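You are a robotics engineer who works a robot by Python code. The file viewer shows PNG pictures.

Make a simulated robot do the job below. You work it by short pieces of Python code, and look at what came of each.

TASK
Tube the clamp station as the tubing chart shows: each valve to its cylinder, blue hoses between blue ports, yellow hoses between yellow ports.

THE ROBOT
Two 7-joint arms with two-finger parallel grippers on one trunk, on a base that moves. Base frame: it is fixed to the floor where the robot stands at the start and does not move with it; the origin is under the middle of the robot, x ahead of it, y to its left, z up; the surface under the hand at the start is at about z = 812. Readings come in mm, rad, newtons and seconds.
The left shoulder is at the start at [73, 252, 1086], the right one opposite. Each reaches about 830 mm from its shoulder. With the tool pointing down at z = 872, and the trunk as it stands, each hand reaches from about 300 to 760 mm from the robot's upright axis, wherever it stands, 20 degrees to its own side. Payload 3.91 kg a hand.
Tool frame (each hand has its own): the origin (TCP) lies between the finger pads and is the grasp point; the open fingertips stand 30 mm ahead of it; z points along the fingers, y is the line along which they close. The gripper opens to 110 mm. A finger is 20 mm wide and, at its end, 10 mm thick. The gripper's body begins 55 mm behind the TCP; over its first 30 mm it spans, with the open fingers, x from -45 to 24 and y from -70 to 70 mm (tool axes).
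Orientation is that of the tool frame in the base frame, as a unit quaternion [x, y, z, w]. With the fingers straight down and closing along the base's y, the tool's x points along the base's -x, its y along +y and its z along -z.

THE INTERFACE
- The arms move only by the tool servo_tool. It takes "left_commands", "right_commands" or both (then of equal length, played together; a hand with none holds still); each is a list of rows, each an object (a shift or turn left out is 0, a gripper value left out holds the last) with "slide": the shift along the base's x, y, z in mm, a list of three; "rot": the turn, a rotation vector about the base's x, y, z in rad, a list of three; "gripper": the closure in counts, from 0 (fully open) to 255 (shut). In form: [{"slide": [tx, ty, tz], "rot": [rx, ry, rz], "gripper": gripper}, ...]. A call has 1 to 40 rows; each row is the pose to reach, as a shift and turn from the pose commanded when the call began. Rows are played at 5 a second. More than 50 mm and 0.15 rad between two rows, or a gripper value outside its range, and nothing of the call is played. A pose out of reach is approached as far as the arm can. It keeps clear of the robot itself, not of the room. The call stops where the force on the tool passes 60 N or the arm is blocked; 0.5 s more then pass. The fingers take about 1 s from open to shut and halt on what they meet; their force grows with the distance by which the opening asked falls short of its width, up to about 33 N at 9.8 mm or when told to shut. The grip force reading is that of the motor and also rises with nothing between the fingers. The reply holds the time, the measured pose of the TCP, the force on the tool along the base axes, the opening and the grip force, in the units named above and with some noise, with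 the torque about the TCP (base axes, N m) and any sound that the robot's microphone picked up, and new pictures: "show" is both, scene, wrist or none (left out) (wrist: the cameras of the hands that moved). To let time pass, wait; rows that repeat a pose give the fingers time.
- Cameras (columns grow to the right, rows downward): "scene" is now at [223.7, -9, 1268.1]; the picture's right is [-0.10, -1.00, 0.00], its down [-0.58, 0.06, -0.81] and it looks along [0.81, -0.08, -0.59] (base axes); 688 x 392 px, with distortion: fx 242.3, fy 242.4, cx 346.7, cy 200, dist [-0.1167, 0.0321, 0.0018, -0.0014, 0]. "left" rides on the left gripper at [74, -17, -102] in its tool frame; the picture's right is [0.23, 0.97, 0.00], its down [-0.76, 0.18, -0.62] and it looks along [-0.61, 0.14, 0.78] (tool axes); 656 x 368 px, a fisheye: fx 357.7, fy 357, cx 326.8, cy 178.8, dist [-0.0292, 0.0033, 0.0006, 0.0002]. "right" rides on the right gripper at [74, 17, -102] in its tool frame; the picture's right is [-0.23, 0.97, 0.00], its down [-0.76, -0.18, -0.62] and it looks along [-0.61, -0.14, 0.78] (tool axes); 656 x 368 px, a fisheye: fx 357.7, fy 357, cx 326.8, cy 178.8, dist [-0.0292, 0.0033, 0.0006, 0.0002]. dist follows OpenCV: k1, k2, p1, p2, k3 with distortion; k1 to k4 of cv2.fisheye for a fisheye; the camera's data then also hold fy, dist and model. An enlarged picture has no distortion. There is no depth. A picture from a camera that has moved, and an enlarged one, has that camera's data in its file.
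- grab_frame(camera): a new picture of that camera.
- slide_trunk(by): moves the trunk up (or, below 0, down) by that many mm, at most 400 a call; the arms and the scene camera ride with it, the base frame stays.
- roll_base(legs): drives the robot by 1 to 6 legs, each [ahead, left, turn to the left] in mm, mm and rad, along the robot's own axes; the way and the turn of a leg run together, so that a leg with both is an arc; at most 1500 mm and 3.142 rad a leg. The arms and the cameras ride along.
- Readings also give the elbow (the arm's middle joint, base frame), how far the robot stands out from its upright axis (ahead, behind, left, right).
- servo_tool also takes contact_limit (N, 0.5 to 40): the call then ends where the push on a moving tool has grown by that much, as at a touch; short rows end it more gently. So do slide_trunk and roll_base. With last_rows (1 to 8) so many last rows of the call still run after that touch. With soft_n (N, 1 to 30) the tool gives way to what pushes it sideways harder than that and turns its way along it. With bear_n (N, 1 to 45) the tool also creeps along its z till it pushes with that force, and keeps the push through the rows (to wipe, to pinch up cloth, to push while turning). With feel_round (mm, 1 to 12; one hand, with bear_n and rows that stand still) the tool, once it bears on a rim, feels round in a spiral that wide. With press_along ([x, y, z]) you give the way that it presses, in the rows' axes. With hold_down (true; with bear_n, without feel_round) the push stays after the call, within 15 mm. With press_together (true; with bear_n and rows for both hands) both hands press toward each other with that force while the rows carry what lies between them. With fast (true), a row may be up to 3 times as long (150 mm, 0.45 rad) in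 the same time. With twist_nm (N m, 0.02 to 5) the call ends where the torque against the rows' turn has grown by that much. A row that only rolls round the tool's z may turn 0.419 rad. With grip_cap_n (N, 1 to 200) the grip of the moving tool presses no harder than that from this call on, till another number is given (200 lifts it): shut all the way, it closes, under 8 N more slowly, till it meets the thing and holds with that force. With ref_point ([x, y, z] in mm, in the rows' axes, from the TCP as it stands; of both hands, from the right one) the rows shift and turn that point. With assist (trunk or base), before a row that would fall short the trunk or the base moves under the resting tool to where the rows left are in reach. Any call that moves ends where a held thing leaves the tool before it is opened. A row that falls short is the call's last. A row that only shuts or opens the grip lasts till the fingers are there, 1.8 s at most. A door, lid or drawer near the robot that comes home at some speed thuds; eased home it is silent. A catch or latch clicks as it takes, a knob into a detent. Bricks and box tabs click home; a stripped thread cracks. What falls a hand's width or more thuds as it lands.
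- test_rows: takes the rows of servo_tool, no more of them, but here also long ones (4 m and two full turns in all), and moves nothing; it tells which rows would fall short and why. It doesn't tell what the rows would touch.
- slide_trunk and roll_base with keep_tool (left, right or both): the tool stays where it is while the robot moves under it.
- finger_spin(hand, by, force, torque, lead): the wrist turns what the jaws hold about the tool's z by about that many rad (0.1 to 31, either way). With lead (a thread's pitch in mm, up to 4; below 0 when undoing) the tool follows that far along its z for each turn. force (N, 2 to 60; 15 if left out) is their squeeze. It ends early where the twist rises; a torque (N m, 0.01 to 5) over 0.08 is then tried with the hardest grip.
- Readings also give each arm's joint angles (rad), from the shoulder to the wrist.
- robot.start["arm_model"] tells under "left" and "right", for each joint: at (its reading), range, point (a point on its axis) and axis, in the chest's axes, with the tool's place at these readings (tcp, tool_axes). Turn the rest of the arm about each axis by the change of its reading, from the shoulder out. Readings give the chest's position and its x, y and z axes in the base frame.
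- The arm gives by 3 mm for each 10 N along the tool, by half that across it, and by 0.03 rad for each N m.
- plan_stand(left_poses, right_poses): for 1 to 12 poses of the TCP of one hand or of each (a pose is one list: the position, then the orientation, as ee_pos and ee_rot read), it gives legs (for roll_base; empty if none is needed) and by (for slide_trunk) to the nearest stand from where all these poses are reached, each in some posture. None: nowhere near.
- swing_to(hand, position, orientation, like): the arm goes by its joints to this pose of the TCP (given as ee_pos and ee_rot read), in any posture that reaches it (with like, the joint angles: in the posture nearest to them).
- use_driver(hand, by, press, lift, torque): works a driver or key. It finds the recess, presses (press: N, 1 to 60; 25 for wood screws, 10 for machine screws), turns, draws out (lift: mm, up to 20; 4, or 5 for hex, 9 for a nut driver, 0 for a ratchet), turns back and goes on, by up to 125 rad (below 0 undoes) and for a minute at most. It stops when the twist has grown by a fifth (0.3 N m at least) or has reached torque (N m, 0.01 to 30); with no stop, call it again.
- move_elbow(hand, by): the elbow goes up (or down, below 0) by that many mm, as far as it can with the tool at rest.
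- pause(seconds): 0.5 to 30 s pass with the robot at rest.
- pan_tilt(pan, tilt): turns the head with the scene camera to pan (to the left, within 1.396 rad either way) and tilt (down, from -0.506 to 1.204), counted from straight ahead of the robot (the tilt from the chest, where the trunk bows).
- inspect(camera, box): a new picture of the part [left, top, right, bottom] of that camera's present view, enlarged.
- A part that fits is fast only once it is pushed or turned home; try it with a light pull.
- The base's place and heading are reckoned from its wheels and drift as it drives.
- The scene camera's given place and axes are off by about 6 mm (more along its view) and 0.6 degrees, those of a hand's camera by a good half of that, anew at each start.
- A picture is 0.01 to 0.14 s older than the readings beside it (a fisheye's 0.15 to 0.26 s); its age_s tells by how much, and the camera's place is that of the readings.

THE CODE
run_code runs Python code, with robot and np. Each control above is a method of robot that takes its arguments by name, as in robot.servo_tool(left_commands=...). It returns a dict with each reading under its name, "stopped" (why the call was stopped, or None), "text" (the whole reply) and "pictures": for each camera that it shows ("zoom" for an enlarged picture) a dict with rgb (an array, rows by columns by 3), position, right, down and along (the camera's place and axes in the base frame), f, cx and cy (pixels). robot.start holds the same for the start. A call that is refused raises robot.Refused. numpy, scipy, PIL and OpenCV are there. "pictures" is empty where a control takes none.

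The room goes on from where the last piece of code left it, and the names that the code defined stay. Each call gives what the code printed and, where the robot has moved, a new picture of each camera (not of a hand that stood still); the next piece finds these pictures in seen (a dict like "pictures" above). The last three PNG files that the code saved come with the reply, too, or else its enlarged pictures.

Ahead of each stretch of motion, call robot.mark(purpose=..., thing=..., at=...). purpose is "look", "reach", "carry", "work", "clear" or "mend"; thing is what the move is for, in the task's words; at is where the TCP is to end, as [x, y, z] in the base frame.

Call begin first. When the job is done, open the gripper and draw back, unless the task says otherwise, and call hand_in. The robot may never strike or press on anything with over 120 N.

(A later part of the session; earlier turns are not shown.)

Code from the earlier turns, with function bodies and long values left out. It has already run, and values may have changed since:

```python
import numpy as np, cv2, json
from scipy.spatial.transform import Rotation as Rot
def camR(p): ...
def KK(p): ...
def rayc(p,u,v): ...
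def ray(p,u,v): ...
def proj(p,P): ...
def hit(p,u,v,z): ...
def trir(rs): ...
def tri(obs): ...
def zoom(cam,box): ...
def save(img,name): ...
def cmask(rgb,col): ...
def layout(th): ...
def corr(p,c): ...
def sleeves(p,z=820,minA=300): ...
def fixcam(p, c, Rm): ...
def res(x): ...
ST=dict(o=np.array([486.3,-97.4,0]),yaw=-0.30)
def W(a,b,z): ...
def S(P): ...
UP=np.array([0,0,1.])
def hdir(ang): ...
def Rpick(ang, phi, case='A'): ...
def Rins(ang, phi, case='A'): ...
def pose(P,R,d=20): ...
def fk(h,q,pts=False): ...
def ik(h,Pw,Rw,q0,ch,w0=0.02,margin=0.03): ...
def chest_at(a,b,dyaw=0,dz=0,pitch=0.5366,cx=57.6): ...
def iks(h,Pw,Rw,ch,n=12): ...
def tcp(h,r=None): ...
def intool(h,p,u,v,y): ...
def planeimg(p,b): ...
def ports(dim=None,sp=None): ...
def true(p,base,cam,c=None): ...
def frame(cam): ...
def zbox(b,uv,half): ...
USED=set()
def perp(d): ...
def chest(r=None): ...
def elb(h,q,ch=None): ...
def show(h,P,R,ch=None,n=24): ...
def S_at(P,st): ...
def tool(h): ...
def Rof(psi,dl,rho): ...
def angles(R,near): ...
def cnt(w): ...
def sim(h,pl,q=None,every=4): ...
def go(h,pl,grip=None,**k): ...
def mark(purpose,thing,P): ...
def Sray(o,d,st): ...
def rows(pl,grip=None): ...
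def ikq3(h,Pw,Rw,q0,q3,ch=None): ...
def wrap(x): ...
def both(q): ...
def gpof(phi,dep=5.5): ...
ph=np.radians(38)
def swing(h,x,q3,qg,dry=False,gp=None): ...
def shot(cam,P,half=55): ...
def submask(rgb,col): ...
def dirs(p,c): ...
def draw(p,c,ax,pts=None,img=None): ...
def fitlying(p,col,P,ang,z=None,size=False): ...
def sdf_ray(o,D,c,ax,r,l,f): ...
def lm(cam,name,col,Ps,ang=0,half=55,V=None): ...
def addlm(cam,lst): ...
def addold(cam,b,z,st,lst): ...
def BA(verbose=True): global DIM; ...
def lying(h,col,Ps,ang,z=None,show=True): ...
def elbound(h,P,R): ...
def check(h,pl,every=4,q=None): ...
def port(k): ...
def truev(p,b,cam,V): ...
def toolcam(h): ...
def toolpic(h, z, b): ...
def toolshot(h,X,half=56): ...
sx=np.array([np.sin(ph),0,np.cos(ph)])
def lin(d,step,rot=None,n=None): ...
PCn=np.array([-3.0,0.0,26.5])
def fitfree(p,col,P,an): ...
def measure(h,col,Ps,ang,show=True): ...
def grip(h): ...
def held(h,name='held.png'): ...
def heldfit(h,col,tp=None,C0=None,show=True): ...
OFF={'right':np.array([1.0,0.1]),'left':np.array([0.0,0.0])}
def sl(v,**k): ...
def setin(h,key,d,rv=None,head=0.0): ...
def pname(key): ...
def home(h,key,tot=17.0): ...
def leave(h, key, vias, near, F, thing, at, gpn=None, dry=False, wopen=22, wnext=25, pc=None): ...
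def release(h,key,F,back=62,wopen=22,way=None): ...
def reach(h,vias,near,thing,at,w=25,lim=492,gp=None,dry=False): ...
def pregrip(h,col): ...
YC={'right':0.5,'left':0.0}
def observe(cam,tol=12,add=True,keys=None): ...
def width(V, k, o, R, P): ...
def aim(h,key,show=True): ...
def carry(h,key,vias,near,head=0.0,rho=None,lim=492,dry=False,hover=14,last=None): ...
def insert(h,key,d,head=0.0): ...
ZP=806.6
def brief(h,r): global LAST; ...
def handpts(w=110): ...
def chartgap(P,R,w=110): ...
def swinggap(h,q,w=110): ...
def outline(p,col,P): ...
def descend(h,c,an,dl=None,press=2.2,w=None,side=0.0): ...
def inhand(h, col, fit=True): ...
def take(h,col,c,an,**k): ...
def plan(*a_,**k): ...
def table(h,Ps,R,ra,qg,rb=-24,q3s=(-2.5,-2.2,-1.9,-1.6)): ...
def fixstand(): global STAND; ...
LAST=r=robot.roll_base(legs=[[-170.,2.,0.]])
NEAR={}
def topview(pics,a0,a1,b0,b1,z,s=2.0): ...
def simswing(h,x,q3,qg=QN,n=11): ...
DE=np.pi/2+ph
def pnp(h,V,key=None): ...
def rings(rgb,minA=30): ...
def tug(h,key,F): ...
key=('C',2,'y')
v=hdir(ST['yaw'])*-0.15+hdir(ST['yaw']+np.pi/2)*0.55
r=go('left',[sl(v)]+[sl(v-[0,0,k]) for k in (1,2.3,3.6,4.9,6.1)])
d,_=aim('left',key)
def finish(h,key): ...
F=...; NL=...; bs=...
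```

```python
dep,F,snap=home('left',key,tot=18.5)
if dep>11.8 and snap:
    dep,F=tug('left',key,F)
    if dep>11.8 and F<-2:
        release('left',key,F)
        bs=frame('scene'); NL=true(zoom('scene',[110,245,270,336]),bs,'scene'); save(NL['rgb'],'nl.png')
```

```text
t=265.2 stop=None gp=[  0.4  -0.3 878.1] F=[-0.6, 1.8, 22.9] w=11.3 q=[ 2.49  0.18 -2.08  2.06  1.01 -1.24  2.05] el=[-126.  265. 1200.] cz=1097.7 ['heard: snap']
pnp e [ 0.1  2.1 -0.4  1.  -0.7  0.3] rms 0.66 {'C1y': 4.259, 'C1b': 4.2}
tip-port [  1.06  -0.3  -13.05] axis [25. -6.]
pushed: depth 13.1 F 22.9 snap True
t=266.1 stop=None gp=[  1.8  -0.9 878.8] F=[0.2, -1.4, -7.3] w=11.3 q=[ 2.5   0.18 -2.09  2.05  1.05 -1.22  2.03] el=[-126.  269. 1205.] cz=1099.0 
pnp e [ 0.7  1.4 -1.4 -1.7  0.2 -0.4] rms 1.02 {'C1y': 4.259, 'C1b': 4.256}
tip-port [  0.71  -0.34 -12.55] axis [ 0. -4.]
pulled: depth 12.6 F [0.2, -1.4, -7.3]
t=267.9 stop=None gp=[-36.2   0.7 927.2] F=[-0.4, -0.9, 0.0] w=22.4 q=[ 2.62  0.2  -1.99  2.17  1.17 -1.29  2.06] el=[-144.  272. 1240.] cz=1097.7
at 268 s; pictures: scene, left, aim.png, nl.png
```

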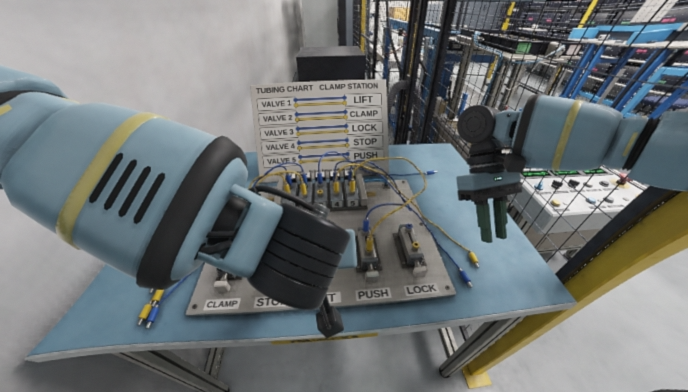

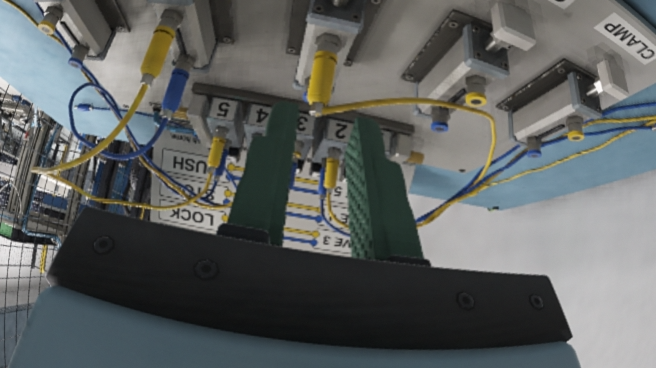

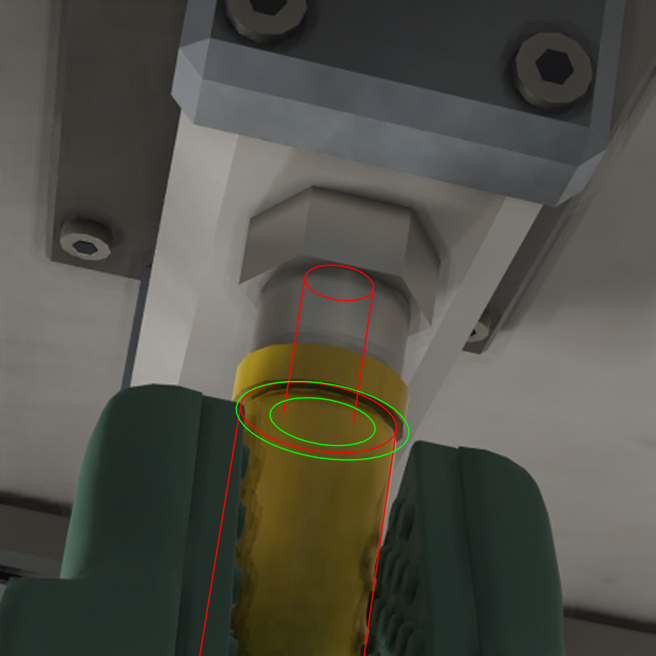

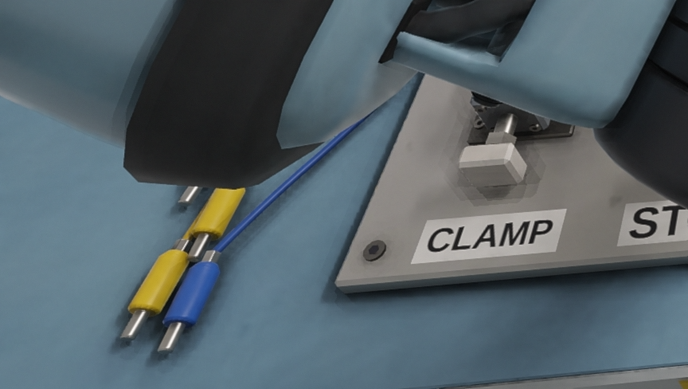

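```python
OFF['left']=np.array([1.0,-0.15])
a,b=NEAR['L4'][0][:2]; psi=3.05
reach('left',[[-45,90,965,np.pi-0.05,1.85,0],[-25,255,935,np.pi-0.2,1.0,0],[a,b,ZP+34,psi,ph+0.02,0]],[np.pi,DE,0],'blue hose of valve 2, near plug',W(a,b,ZP)-Rof(psi,ph,0)@PCn,w=20,lim=476)
bs=frame('scene'); zL=true(zoom('scene',[190,150,370,290]),bs,'scene'); save(zL['rgb'],'zL.png')
NL=true(zoom('scene',[110,255,230,336]),bs,'scene'); save(NL['rgb'],'nl.png')
pc_=shot('left',W(-45,352,ZP),110); save(pc_['rgb'],'cl.png')
```

```text
rows 17 bound 434 every row is in reach
t=271.8 stop=None gp=[-14.8 363.  841.5] F=[1.4, -0.1, -0.2] w=20.6 q=[ 2.19  0.48 -2.34  0.82  2.22 -2.01  0.06] el=[-132.  368. 1099.] cz=1099.6
at 272 s; pictures: scene, left, zL.png, nl.png, cl.png
```

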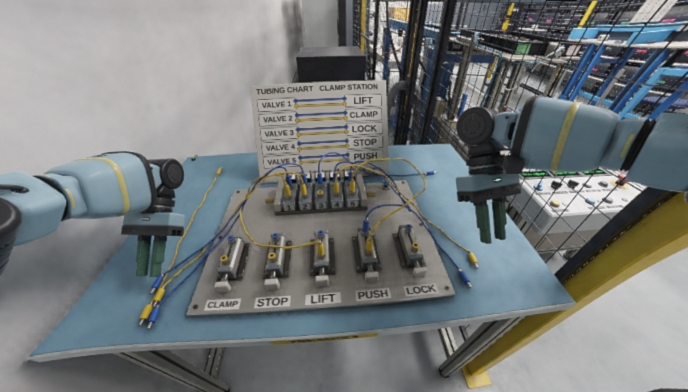

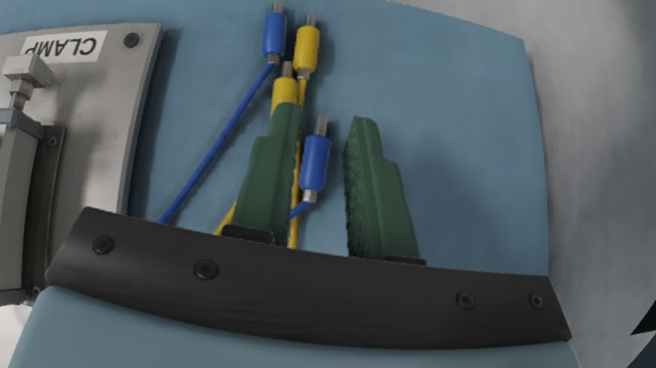

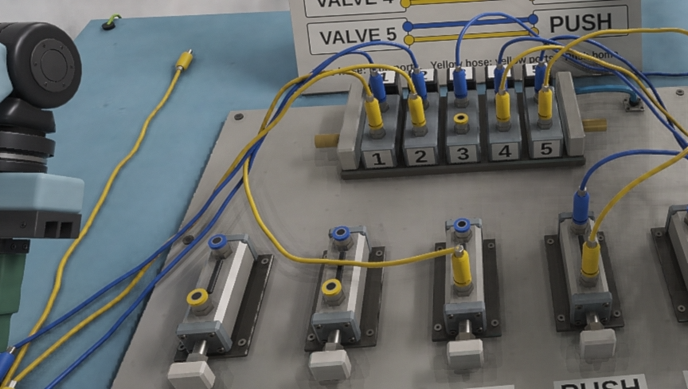

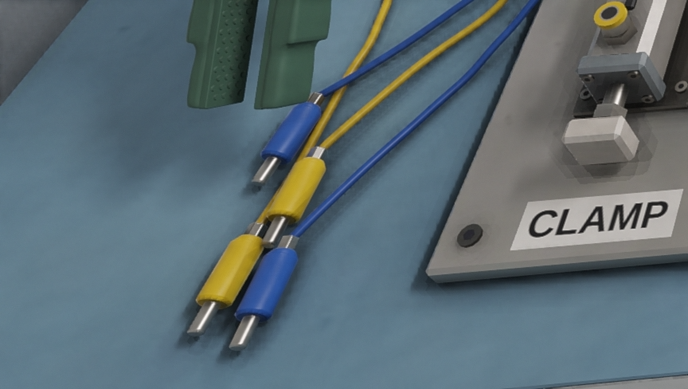

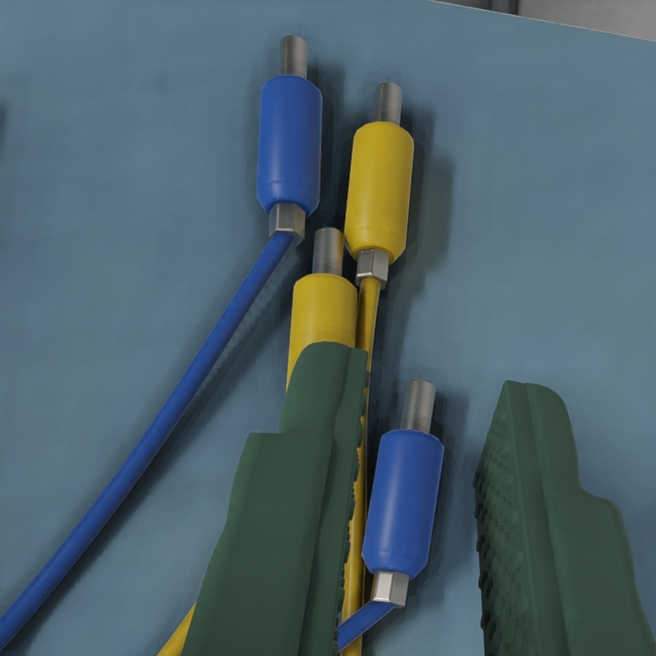

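```python
c,an=measure('left','b',(a,b),psi)
print('L3 hose',[S(hit(pc_,*uv,802.5)).round(1) for uv in ((368,300),(357,500),(352,600),(350,650))])
for nm,col,Ps in (('L1','b',(-90,339)),('L3','y',(-79,356))):
    c_,an_=measure('left',col,Ps,np.pi,show=False); NEAR[nm]=(S(c_),wrap(an_-ST['yaw']))
```

```text
plug [-12.25 364.83 809.54] ang 3.048 err 0.039 | on table [-13.01 365.22 806.6 ] [ 6.37 27.27  1.53]
L3 hose [array([-57.8, 355.8, 802.5]), array([-13.8, 356.3, 802.5]), array([  6.7, 356.6, 802.5]), array([ 16.6, 356.9, 802.5])]
plug [-93.36 336.09 800.  ] ang -3.131 err 0.181 | on table [-88.44 336.29 806.6 ] [ 5.99 25.17 -0.06]
plug [-77.18 355.82 811.59] ang 3.118 err 0.099 | on table [-80.95 356.23 806.6 ] [ 6.55 26.63  2.24]
at 272 s; pictures: plug.png
```

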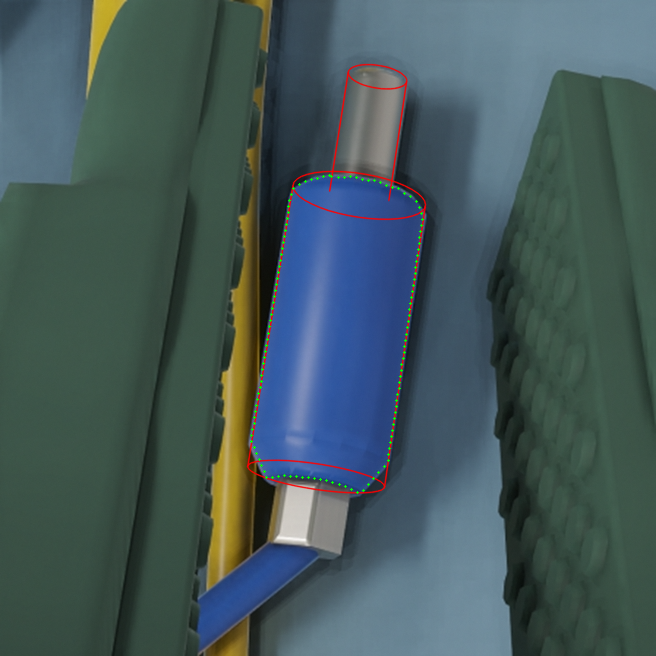

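```python
def straddle(h,c,an,high,shift,w=None,dl=None):
    dl=ph if dl is None else dl; P0,R0=tool(h); R1=Rpick(an,dl); g0=P0+R0@PCn; c=np.array(c,float); c[2]=ZP+1.0+high
    rv=Rot.from_matrix(R1@R0.T).as_rotvec(); d=c-g0; H=-d[2]; out=[]
    n=max(3,int(np.ceil(H/7)))
    for hh in list(np.linspace(H,3,n+1)[1:])+[0]:
        t=min(1,(H-hh)/max(H-10,1e-3)); R=Rot.from_rotvec(rv*t).as_matrix()@R0; out.append((g0+np.r_[d[:2]*t,hh-H]-R@PCn,R))
    m=int(np.ceil(np.linalg.norm(shift)/3.5))
    for k in list(range(1,m+1))+[m]: out.append((c+shift*k/m-R1@PCn,R1))
    return go(h,((P0,R0),out),grip=None if w is None else cnt(w))
LEFT=hdir(ST['yaw']+np.pi/2); FWD=hdir(ST['yaw'])
r=straddle('left',c,an+0.04,5.2,LEFT*16)
c,an=measure('left','b',(a,b+14),psi)
```

```text
t=274.2 stop=None gp=[-13.3 380.8 812.1] F=[0.0, -0.7, -0.1] w=20.6 q=[ 2.09  0.41 -2.47  0.6   2.32 -2.01 -0.06] el=[-127.  347. 1067.] cz=1103.4 
plug [ -9.94 378.46 804.02] ang 2.764 err 0.204 | on table [ -8.9  378.14 806.6 ] [ 6.09 25.97  0.42]
at 275 s; pictures: scene, left, plug.png
```

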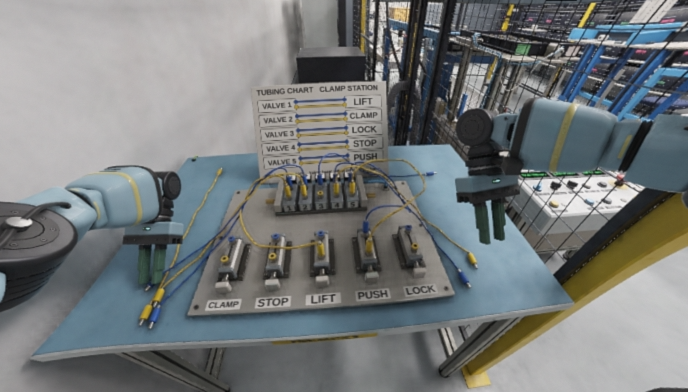

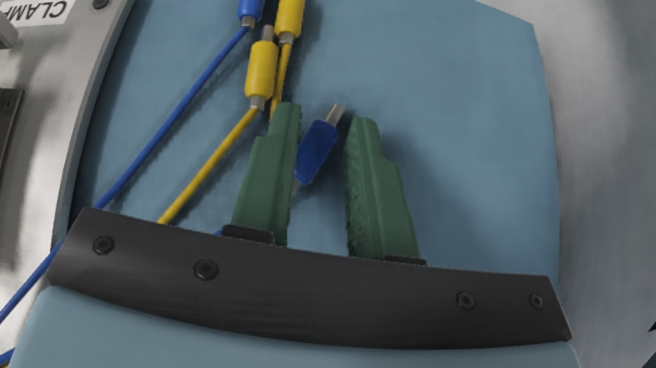

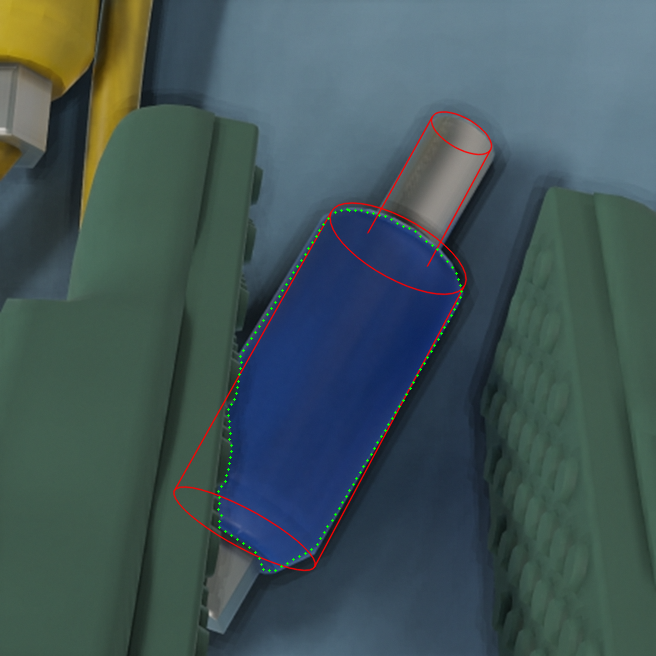

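```python
def settle(h,col,c,an,w,down,side=0.0,dl=None):
    dl=ph if dl is None else dl; P0,R0=tool(h); g0=P0+R0@PCn; R1=Rpick(an,dl); c=np.array(c,float)+hdir(an+np.pi/2)*side; c[2]=g0[2]
    rv=Rot.from_matrix(R1@R0.T).as_rotvec(); n=max(2,int(np.ceil(np.linalg.norm(rv)/0.1))); out=[]
    for k in range(1,n+1):
        R=Rot.from_rotvec(rv*k/n).as_matrix()@R0; out.append((g0+(c-g0)*k/n-R@PCn,R))
    for s in (0.4,0.8,1,1): out.append((c-UP*down*s-R1@PCn,R1))
    pl=((P0,R0),out); t=robot.test_rows(**{h+'_commands':rows(pl)})['text']; print(t)
    if not t.startswith('every'): raise SystemExit('not run')
    r=go(h,pl,grip=cnt(w)); x=inhand(h,col); return r,x
def close(h,col,r,x):
    Fz=r[h+'_force'][2]
    r=go(h,[sl([0,0,max(0,Fz-2)/2.5],gripper=255)]*(3 if Fz>3 else 1))
    C=PCn+sx*x[0]; C[1]=YC[h]; tp=toolshot(h,PCn+sx*4); save(draw(tp,C,sx),'held.png')
    if not 10.5<r[h+'_grip_width']<12.6: raise SystemExit('odd grip width')
    return C
r,x=settle('left','b',W(-8.8,378,ZP),ST['yaw']+2.8,17,7.0,side=-0.8)
save(toolshot('left',PCn+sx*4,70)['rgb'],'pre.png')
```

```text
every row is in reach
t=276.4 stop=None gp=[ -8.3 378.6 810. ] F=[-2.8, 1.2, 12.2] w=17.7 q=[ 2.1   0.41 -2.35  0.74  2.05 -1.99 -0.18] el=[-125.  345. 1069.] cz=1101.5 
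in hand: along,side,yaw,r,l [-1.55 -0.41  0.14  6.16 25.43] err 0.069
at 276 s; pictures: scene, left, pre.png
```

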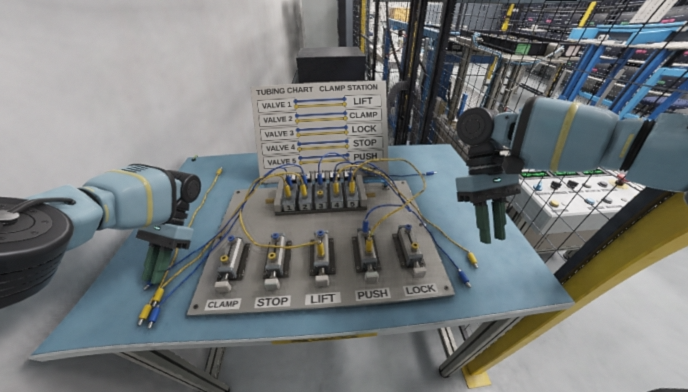

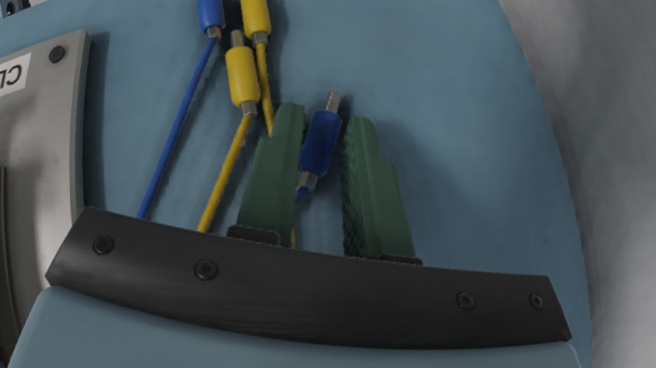

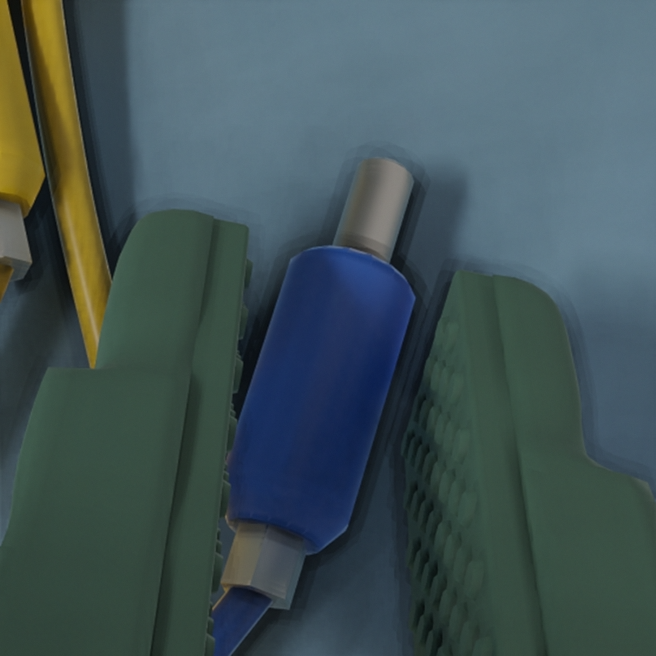

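```python
p=shot('left',W(-12,368,ZP),90); save(p['rgb'],'pre.png')
b_=frame('left'); tb=true(b_,b_,'left'); print([S(hit(tb,*uv,802.5)).round(1) for uv in ((263,70),(267,110),(270,130),(294,240))])
P,R=tool('left'); print('inner finger corners',S(P+R@[-10,-8.85,29.5]),S(P+R@[-10,-18.85,29.5]))
bs=frame('scene'); save(zoom('scene',[110,255,225,320])['rgb'],'nl.png')
```

```text
[array([-49.5, 359.4, 802.5]), array([-28.4, 358.4, 802.5]), array([-18.6, 358.2, 802.5]), array([ 30.5, 359.9, 802.5])]
inner finger corners [ -9.6  369.65 802.61] [-12.98 360.24 802.64]
at 276 s; pictures: pre.png, nl.png
```

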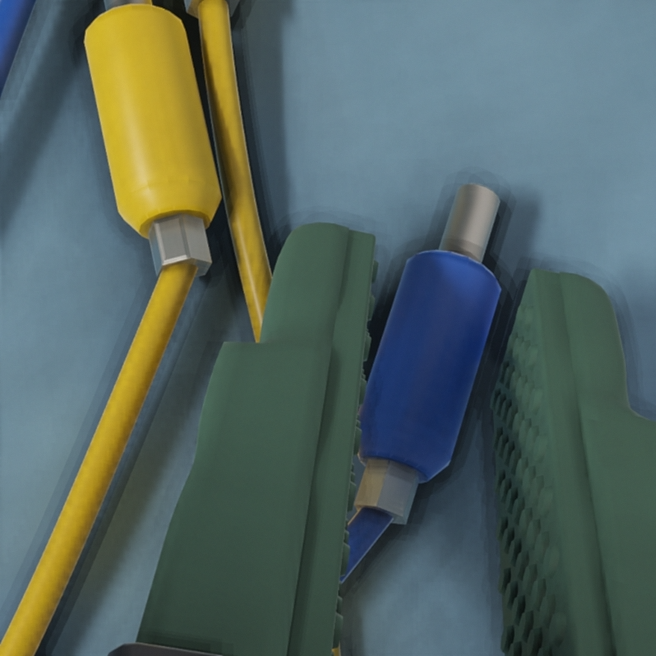

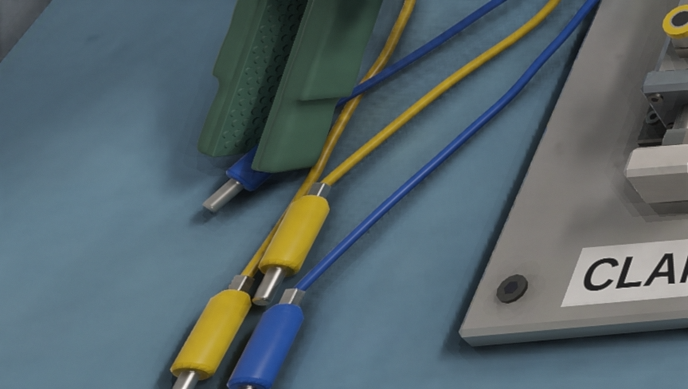

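```python
mark('mend','finger resting on the yellow hose beside the blue plug',tcp('left')[0])
v=hdir(ST['yaw']+2.8-np.pi/2)*4.0+hdir(ST['yaw']+2.8)*-1.0
r=go('left',[sl([0,0,5.5],gripper=cnt(14.3)),sl(v*0.5+[0,0,6]),sl(v+[0,0,6]),sl(v+[0,0,3.5]),sl(v+[0,0,1.5]),sl(v+[0,0,0.8]),sl(v+[0,0,0.8])])
x=inhand('left','b'); save(toolshot('left',PCn+sx*4,56)['rgb'],'pre.png')
```

```text
t=277.9 stop=None gp=[ -4.7 383.3 807.3] F=[0.2, 1.5, 6.3] w=14.4 q=[ 2.1   0.4  -2.34  0.72  2.03 -1.99 -0.19] el=[-126.  343. 1067.] cz=1100.2 
in hand: along,side,yaw,r,l [-2.15  0.16  0.08  6.15 26.01] err 0.213
at 278 s; pictures: scene, left, pre.png
```

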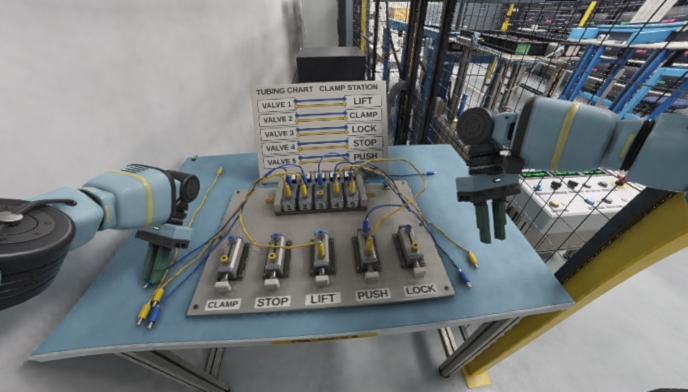

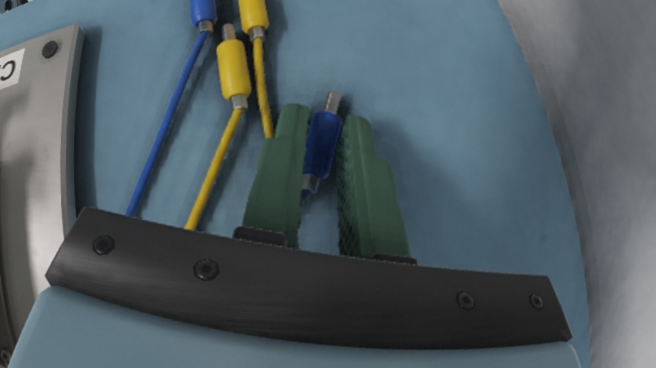

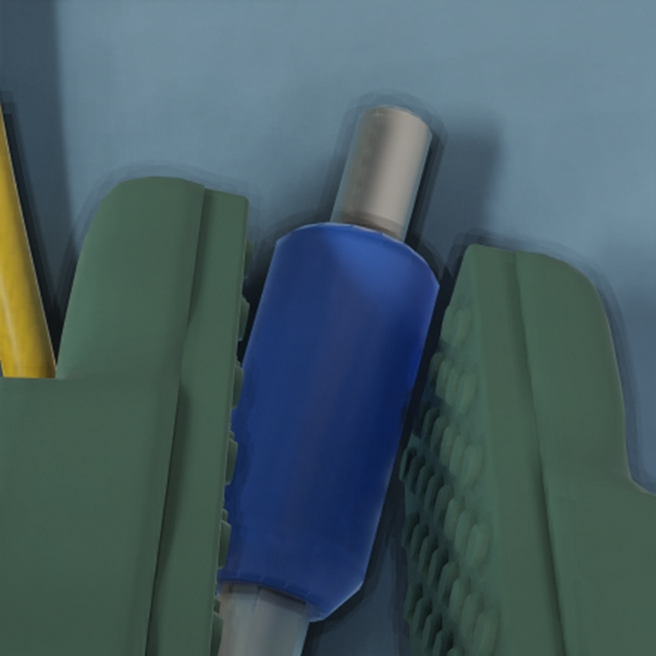

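```python
PC=close('left','b',r,x)
bs=frame('scene'); sA=true(zoom('scene',[105,265,219,330]),bs,'scene'); hA=shot('left',W(-45,368,ZP),75)
save(cv2.resize(sA['rgb'][:,:400],None,fx=2.5,fy=2.5,interpolation=cv2.INTER_CUBIC),'sA.png'); save(hA['rgb'],'hA.png')
```

```text
t=278.6 stop=None gp=[ -4.3 383.9 808.4] F=[0.1, 0.6, -0.1] w=11.3 q=[ 2.1   0.41 -2.34  0.74  2.03 -1.98 -0.18] el=[-126.  347. 1071.] cz=1100.0
at 279 s; pictures: scene, left, held.png, sA.png, hA.png
```

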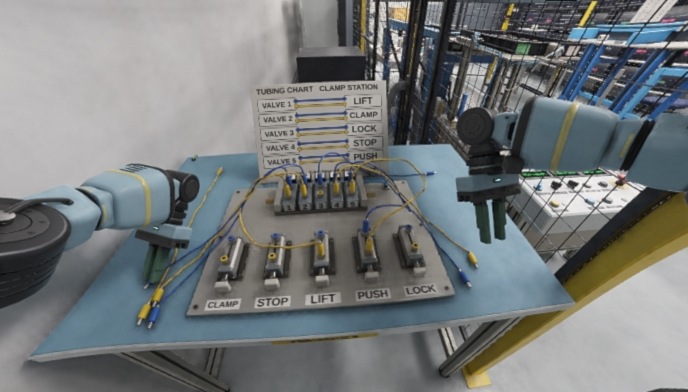

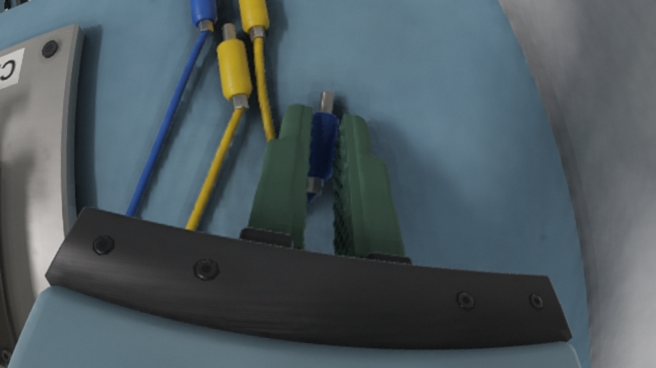

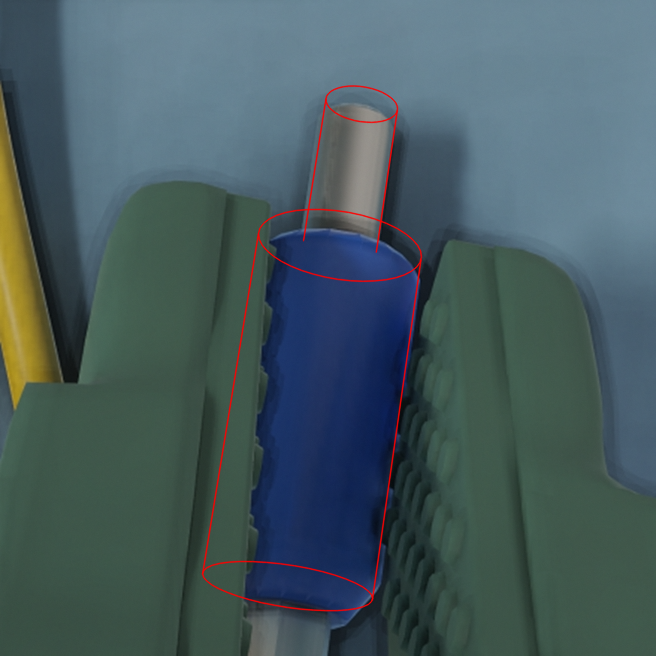

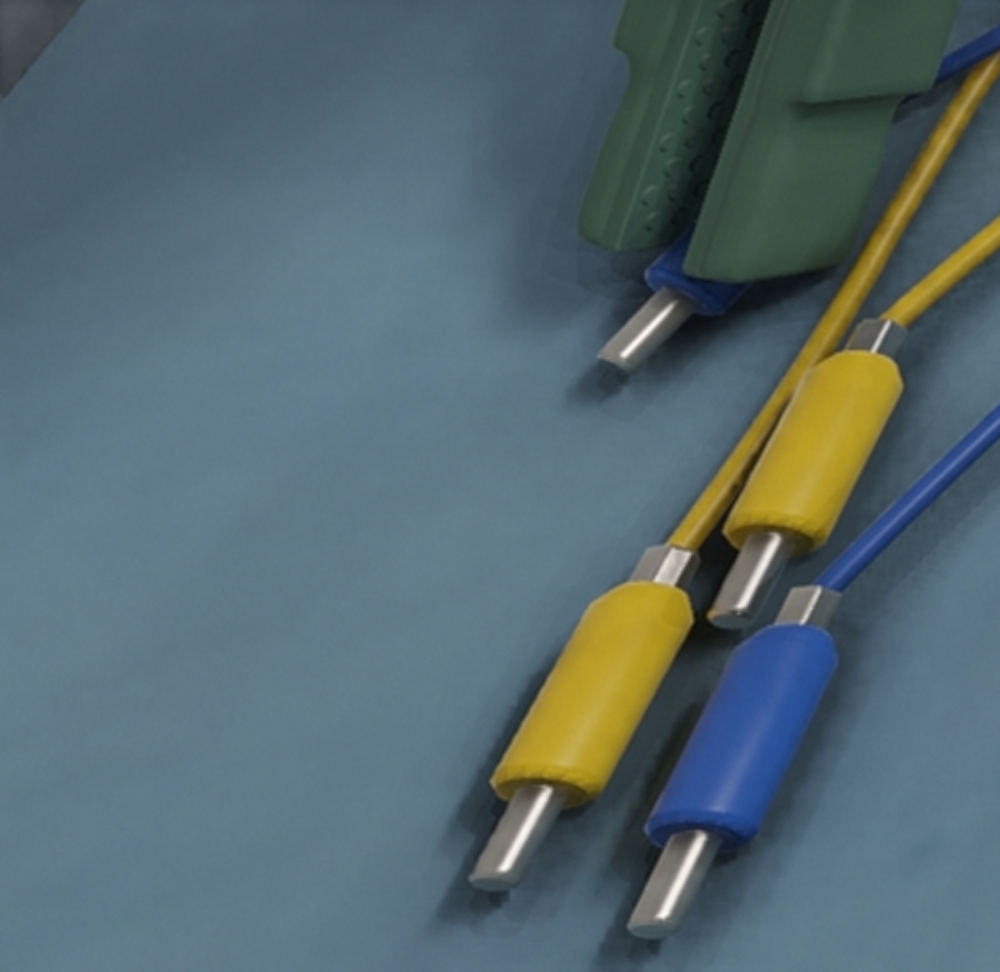

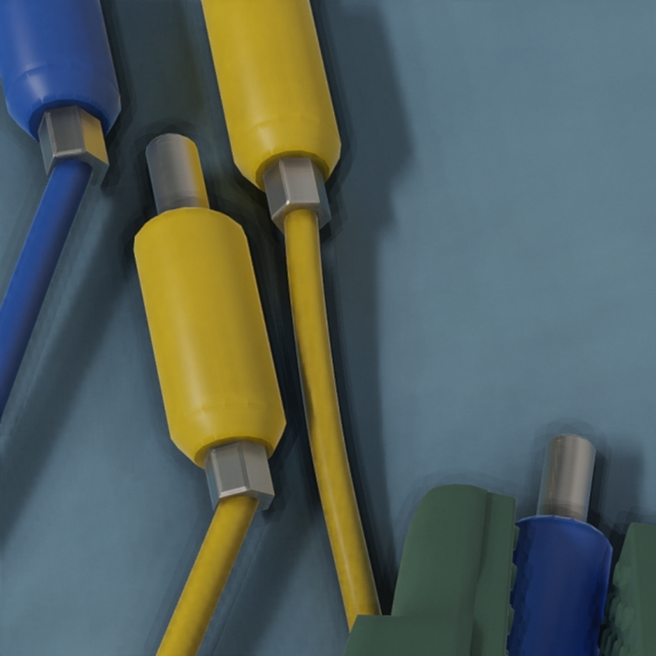

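```python
f_=lambda x:(x+0.5)/2.5-0.5
t1,e1=tri([(sA,f_(614),f_(362)),(hA,574,443)]); t2,e2=tri([(sA,f_(730),f_(618)),(hA,171,150)]); print(S(t1),e1,S(t2),e2)
if abs(t1[2]-t2[2])<1.6:
    PC=PCn+sx*-2.8; PC[1]=-0.55; key=('C',0,'b')
    d=carry('left',key,[[5,325,885,2.8,0.8,0],[25,240,940,np.pi-0.1,1.45,0],[45,203,935,np.pi+0.1,2.05,0]],[2.8,ph,0],head=0.15,last=[np.pi+0.15,DE,0],lim=478)
```

```text
[-25.91 391.31 806.6 ] [0.3223214819604362, 0.3223214819605328] [-69.11 350.26 806.6 ] [0.02088252399116667, 0.02088252399124338]
rows 18 bound 474 every row is in reach
t=282.9 stop=None gp=[ 55.7 199.1 904.6] F=[-0.1, 0.0, 0.4] w=11.3 q=[ 2.5   0.77 -2.1   2.12  0.98 -1.2   1.66] el=[-196.  446. 1175.] cz=1099.6 
pnp e [-0.1  0.1 -2.5  0.6 -0.3 -0.3] rms 0.08 {'C1b': 4.204, 'C0b': 4.201}
tip-port [-0.09 -0.51 15.3 ] axis [-5. -1.]
at 283 s; pictures: scene, left, aim.png
```

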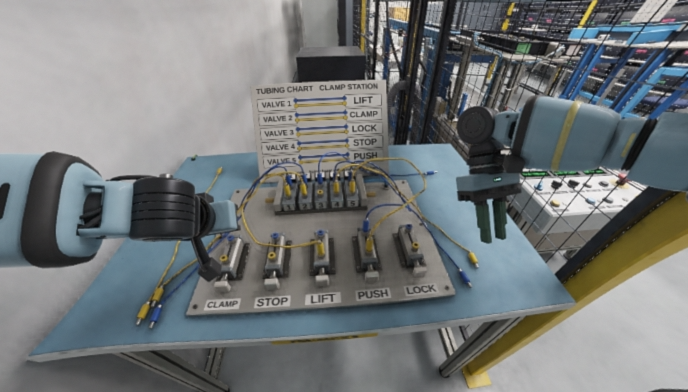

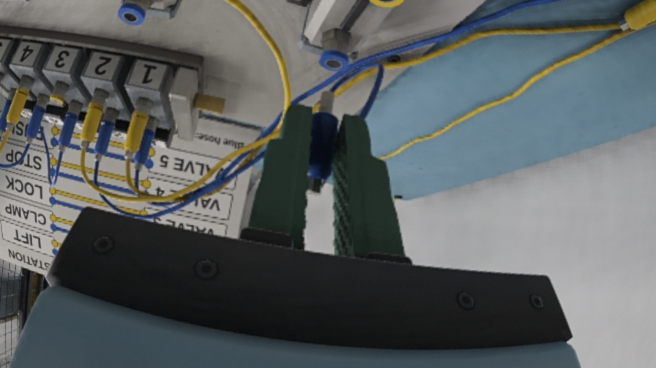

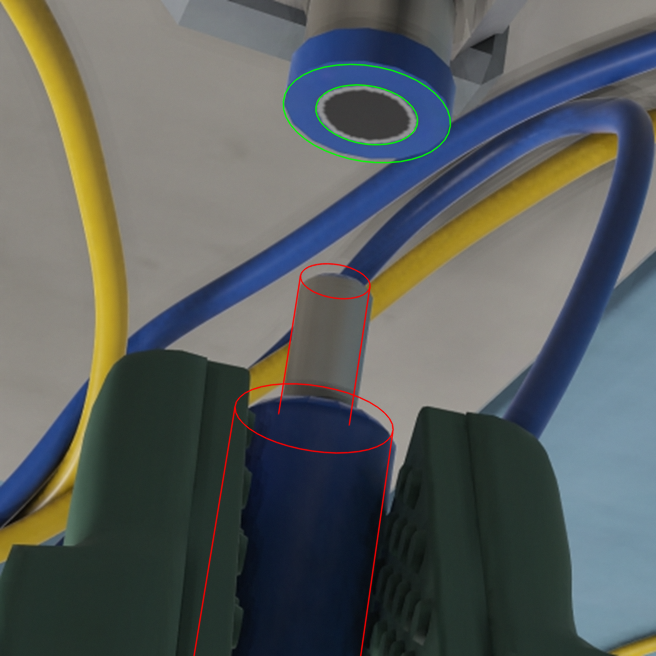

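```python
def setin(h,key,d,rv=None,head=0.0):
    o=OFF[h]; d=d+hdir(ST['yaw']+head)*o[0]+hdir(ST['yaw']+head+np.pi/2)*o[1]; H=-d[2]
    mark('work',f"push the {'blue' if key[2]=='b' else 'yellow'} plug home in "+pname(key),tcp(h)[0]+d-[0,0,13])
    n=max(1,int(np.ceil((H-4)/6))); rs=[sl(np.r_[d[:2]*min(1,(i+1)/max(1,n-1)),-max(H-4,0)*(i+1)/n]) for i in range(n)]
    rs+=[sl(np.r_[d[:2],-H-k]) for k in (-2,-0.5,1,2.5,4,5.5) if -H-k<rs[-1]['slide'][2]]
    r=go(h,rs); d2,_=aim(h,key); return d2[2],r
PC[1]=-0.35; d,_=aim('left',key,show=False)
F=insert('left',key,d,head=0.15)
release('left',key,F)
bs=frame('scene'); NL=true(zoom('scene',[110,255,230,336]),bs,'scene'); save(NL['rgb'],'nl.png')
```

```text
pnp e [-0.1  0.1 -2.5  0.5 -0.4 -0.3] rms 0.11 {'C1b': 4.205, 'C0b': 4.205}
tip-port [-0.11 -0.32 15.3 ] axis [-5. -1.]
t=284.9 stop=None gp=[ 56.2 199.5 882.6] F=[-2.6, 1.2, 3.7] w=11.3 q=[ 2.45  0.76 -2.12  2.12  0.93 -1.18  1.7 ] el=[-195.  442. 1164.] cz=1100.7 
pnp e [-0.5  3.2 -2.9  0.1 -0.6  0.1] rms 0.15 {'C1b': 4.22, 'C0y': 4.189}
tip-port [ 0.79  0.23 -3.53] axis [-3. -1.]
t=286.3 stop=None gp=[ 54.3 198.4 873.5] F=[-4.1, 3.4, 17.9] w=11.3 q=[ 2.42  0.76 -2.12  2.12  0.88 -1.18  1.73] el=[-188.  442. 1160.] cz=1102.0 ['heard: snap']
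pnp e [-0.1  3.5 -1.   0.5 -0.7  2.1] rms 0.42 {'C1b': 4.226, 'C0y': 4.185}
tip-port [  0.79   0.25 -12.91] axis [10.  3.]
pushed: depth 12.9 F 17.9 snap True
t=287.2 stop=None gp=[ 54.8 199.8 875.6] F=[-1.7, 0.2, -7.1] w=11.3 q=[ 2.43  0.76 -2.11  2.11  0.91 -1.18  1.7 ] el=[-191.  446. 1157.] cz=1100.2 
pnp e [-1.1  0.8 -1.   0.3  0.  -0.5] rms 0.18 {'C1b': 4.216, 'C0y': 4.187}
tip-port [  0.7    0.18 -13.25] axis [-11.  -3.]
pulled: depth 13.2 F [-1.7, 0.2, -7.1]
t=289.1 stop=None gp=[ 19.  193.5 923.4] F=[-0.4, -0.2, 0.7] w=22.1 q=[ 2.55  0.8  -2.08  2.26  1.01 -1.27  1.73] el=[-207.  453. 1190.] cz=1103.1
at 289 s; pictures: scene, left, aim.png, nl.png
```

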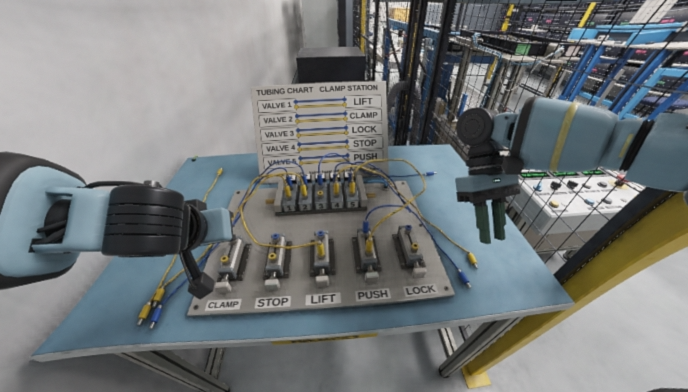

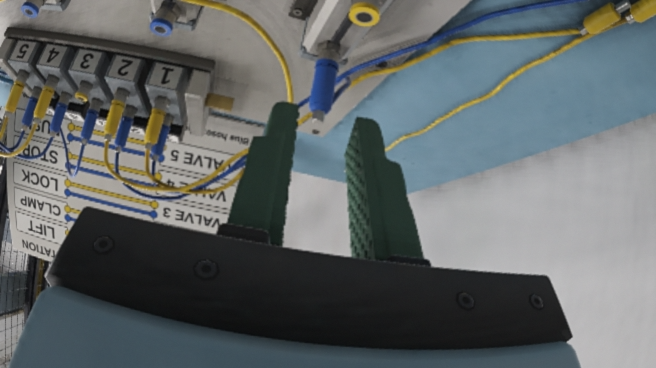

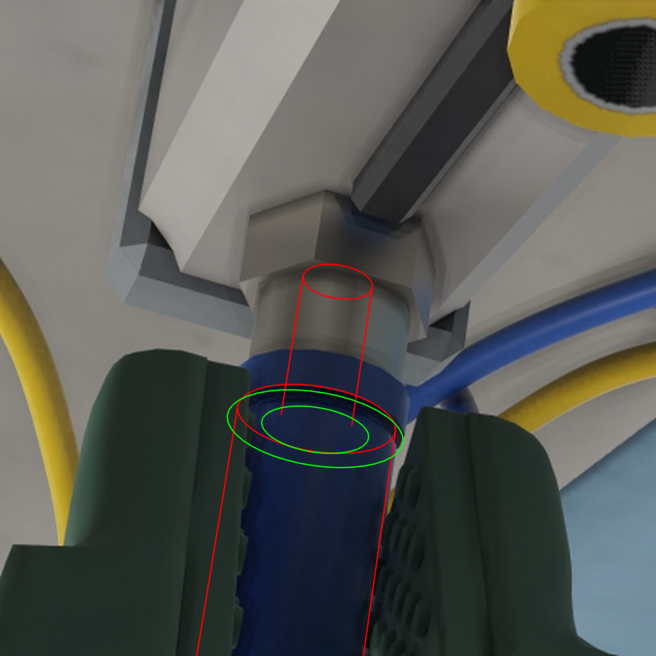

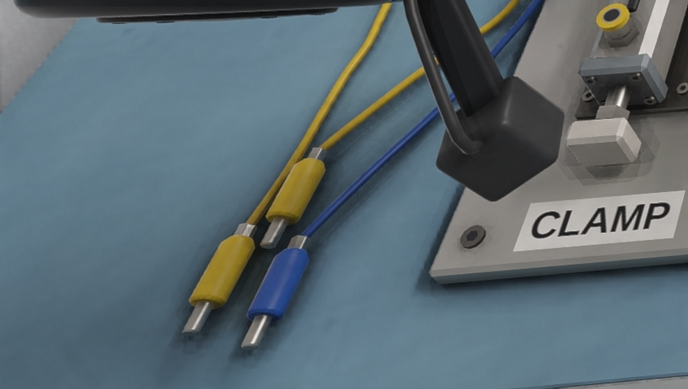

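```python
OFF['left']=np.array([0.9,0.05])
for n,(t,c_) in dict(L3=((190,330),(244,230)),L1=((250,346),(298,243)),L2=((269,245),(317,153))).items():
    A=S(hit(NL,*t,807.5));B=S(hit(NL,*c_,807.5)); NEAR[n]=((A*0.40+B*0.60),np.arctan2(*(A-B)[1::-1])%(2*np.pi)); print(n,NEAR[n][0][:2].round(1),round(NEAR[n][1],2))
a,b=NEAR['L3'][0][:2]; psi=NEAR['L3'][1]
reach('left',[[-12,215,950,np.pi+0.05,1.7,0],[-45,285,915,np.pi-0.15,0.95,0],[a-3,b,ZP+30,psi,ph,0]],[np.pi+0.15,DE,0],'yellow hose for valve 3, near plug',W(a,b,ZP)-Rof(psi,ph,0)@PCn,w=18,lim=488)
c,an=measure('left','y',(a,b),psi)
pc_=shot('left',W(a+5,b-10,ZP),90); save(pc_['rgb'],'cl.png')
```

```text
L3 [-78.  363.2] 3.18
L1 [-86.5 334.7] 3.21
L2 [-42.5 349.4] 3.17
rows 17 bound 482 every row is in reach
t=292.8 stop=None gp=[-82.6 362.4 834.9] F=[0.5, 0.2, 0.8] w=18.5 q=[ 2.22  0.78 -2.17  1.25  2.19 -1.96  0.41] el=[-185.  447. 1101.] cz=1095.8 
plug [-79.15 362.26 808.03] ang -3.098 err 0.088 | on table [-79.51 362.39 806.6 ] [ 6.28 27.15  1.45]
at 293 s; pictures: scene, left, plug.png, cl.png
```

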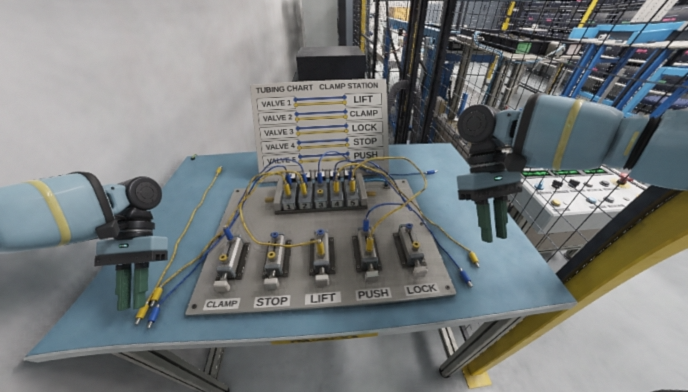

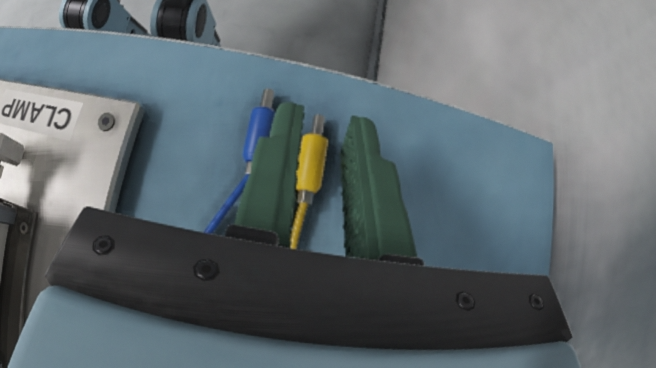

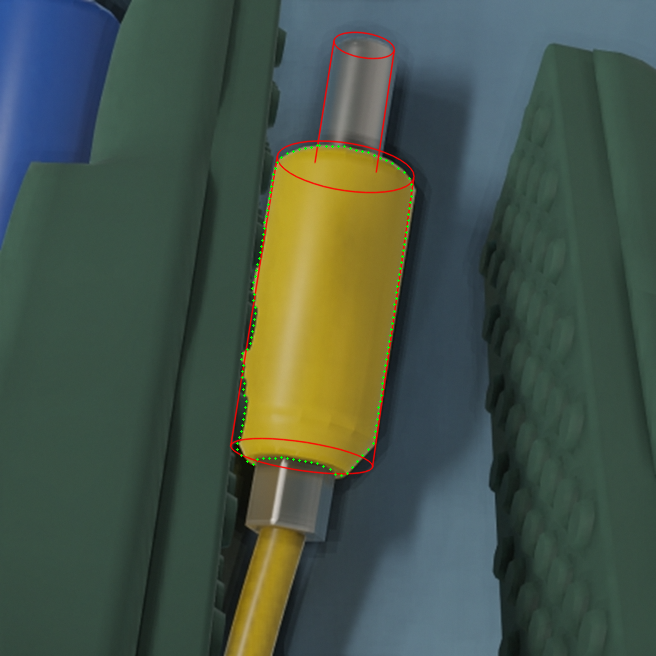

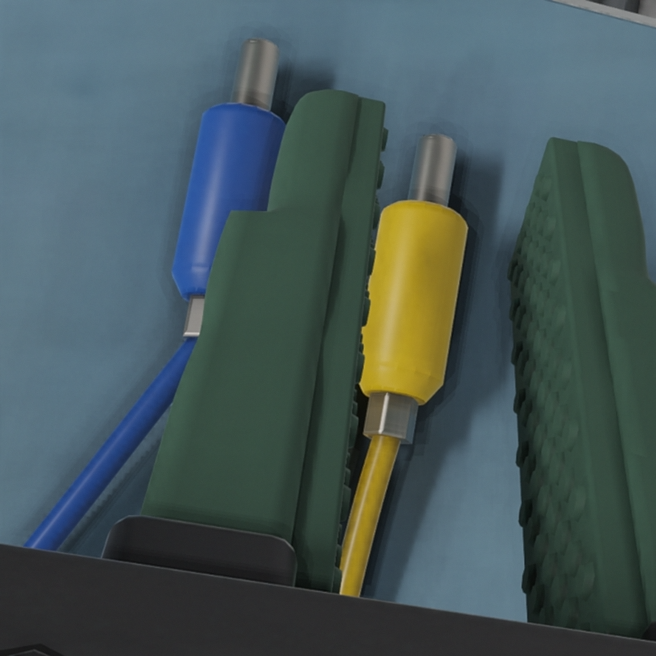

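```python
print(c,an,S(c) if len(c)==3 else None)
print(USED)
print([k for k in LAST.keys()])
```

```text
[516.   273.66 808.03] 2.890800541564294 [-79.15 362.26 808.03]
{('V', 0, 'b'), ('V', 3, 'b'), ('V', 1, 'y'), ('V', 1, 'b'), ('C', 3, 'y'), ('V', 3, 'y'), ('C', 2, 'y'), ('C', 0, 'b'), ('V', 4, 'y'), ('V', 4, 'b'), ('V', 0, 'y'), ('V', 2, 'b'), ('C', 3, 'b')}
['stopped', 'text', 't', 'left_ee_pos', 'left_ee_rot', 'left_force', 'left_moment', 'left_grip_width', 'left_finger_force', 'left_joint angles', 'left_elbow', 'right_ee_pos', 'right_ee_rot', 'right_force', 'right_moment', 'right_grip_width', 'right_finger_force', 'right_joint angles', 'right_elbow', "left joints allow a turn about the tool's z of", 'trunk travel left (down, up)', 'robot x, y, heading', 'stands out', 'chest position', 'chest axes', 'head pan, tilt', 'pictures']
at 293 s; pictures: none, as the robot has not moved
```

```python
b_=frame('scene'); save(cv2.resize(b_['rgb'],None,fx=2,fy=2,interpolation=cv2.INTER_CUBIC),'scene.png')
b2=frame('left'); save(cv2.resize(b2['rgb'],None,fx=2,fy=2,interpolation=cv2.INTER_CUBIC),'left.png')
c,an=measure('left','y',(-79.3,362.3),-3.098)
print(LAST['head pan, tilt'])
```

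```text
plug [-79.11 362.25 808.14] ang -3.099 err 0.079 | on table [-79.5 362.4 806.6] [ 6.29 27.09  1.35]
[-0.098, 0.716]
at 293 s; pictures: scene.png, left.png, plug.png
```

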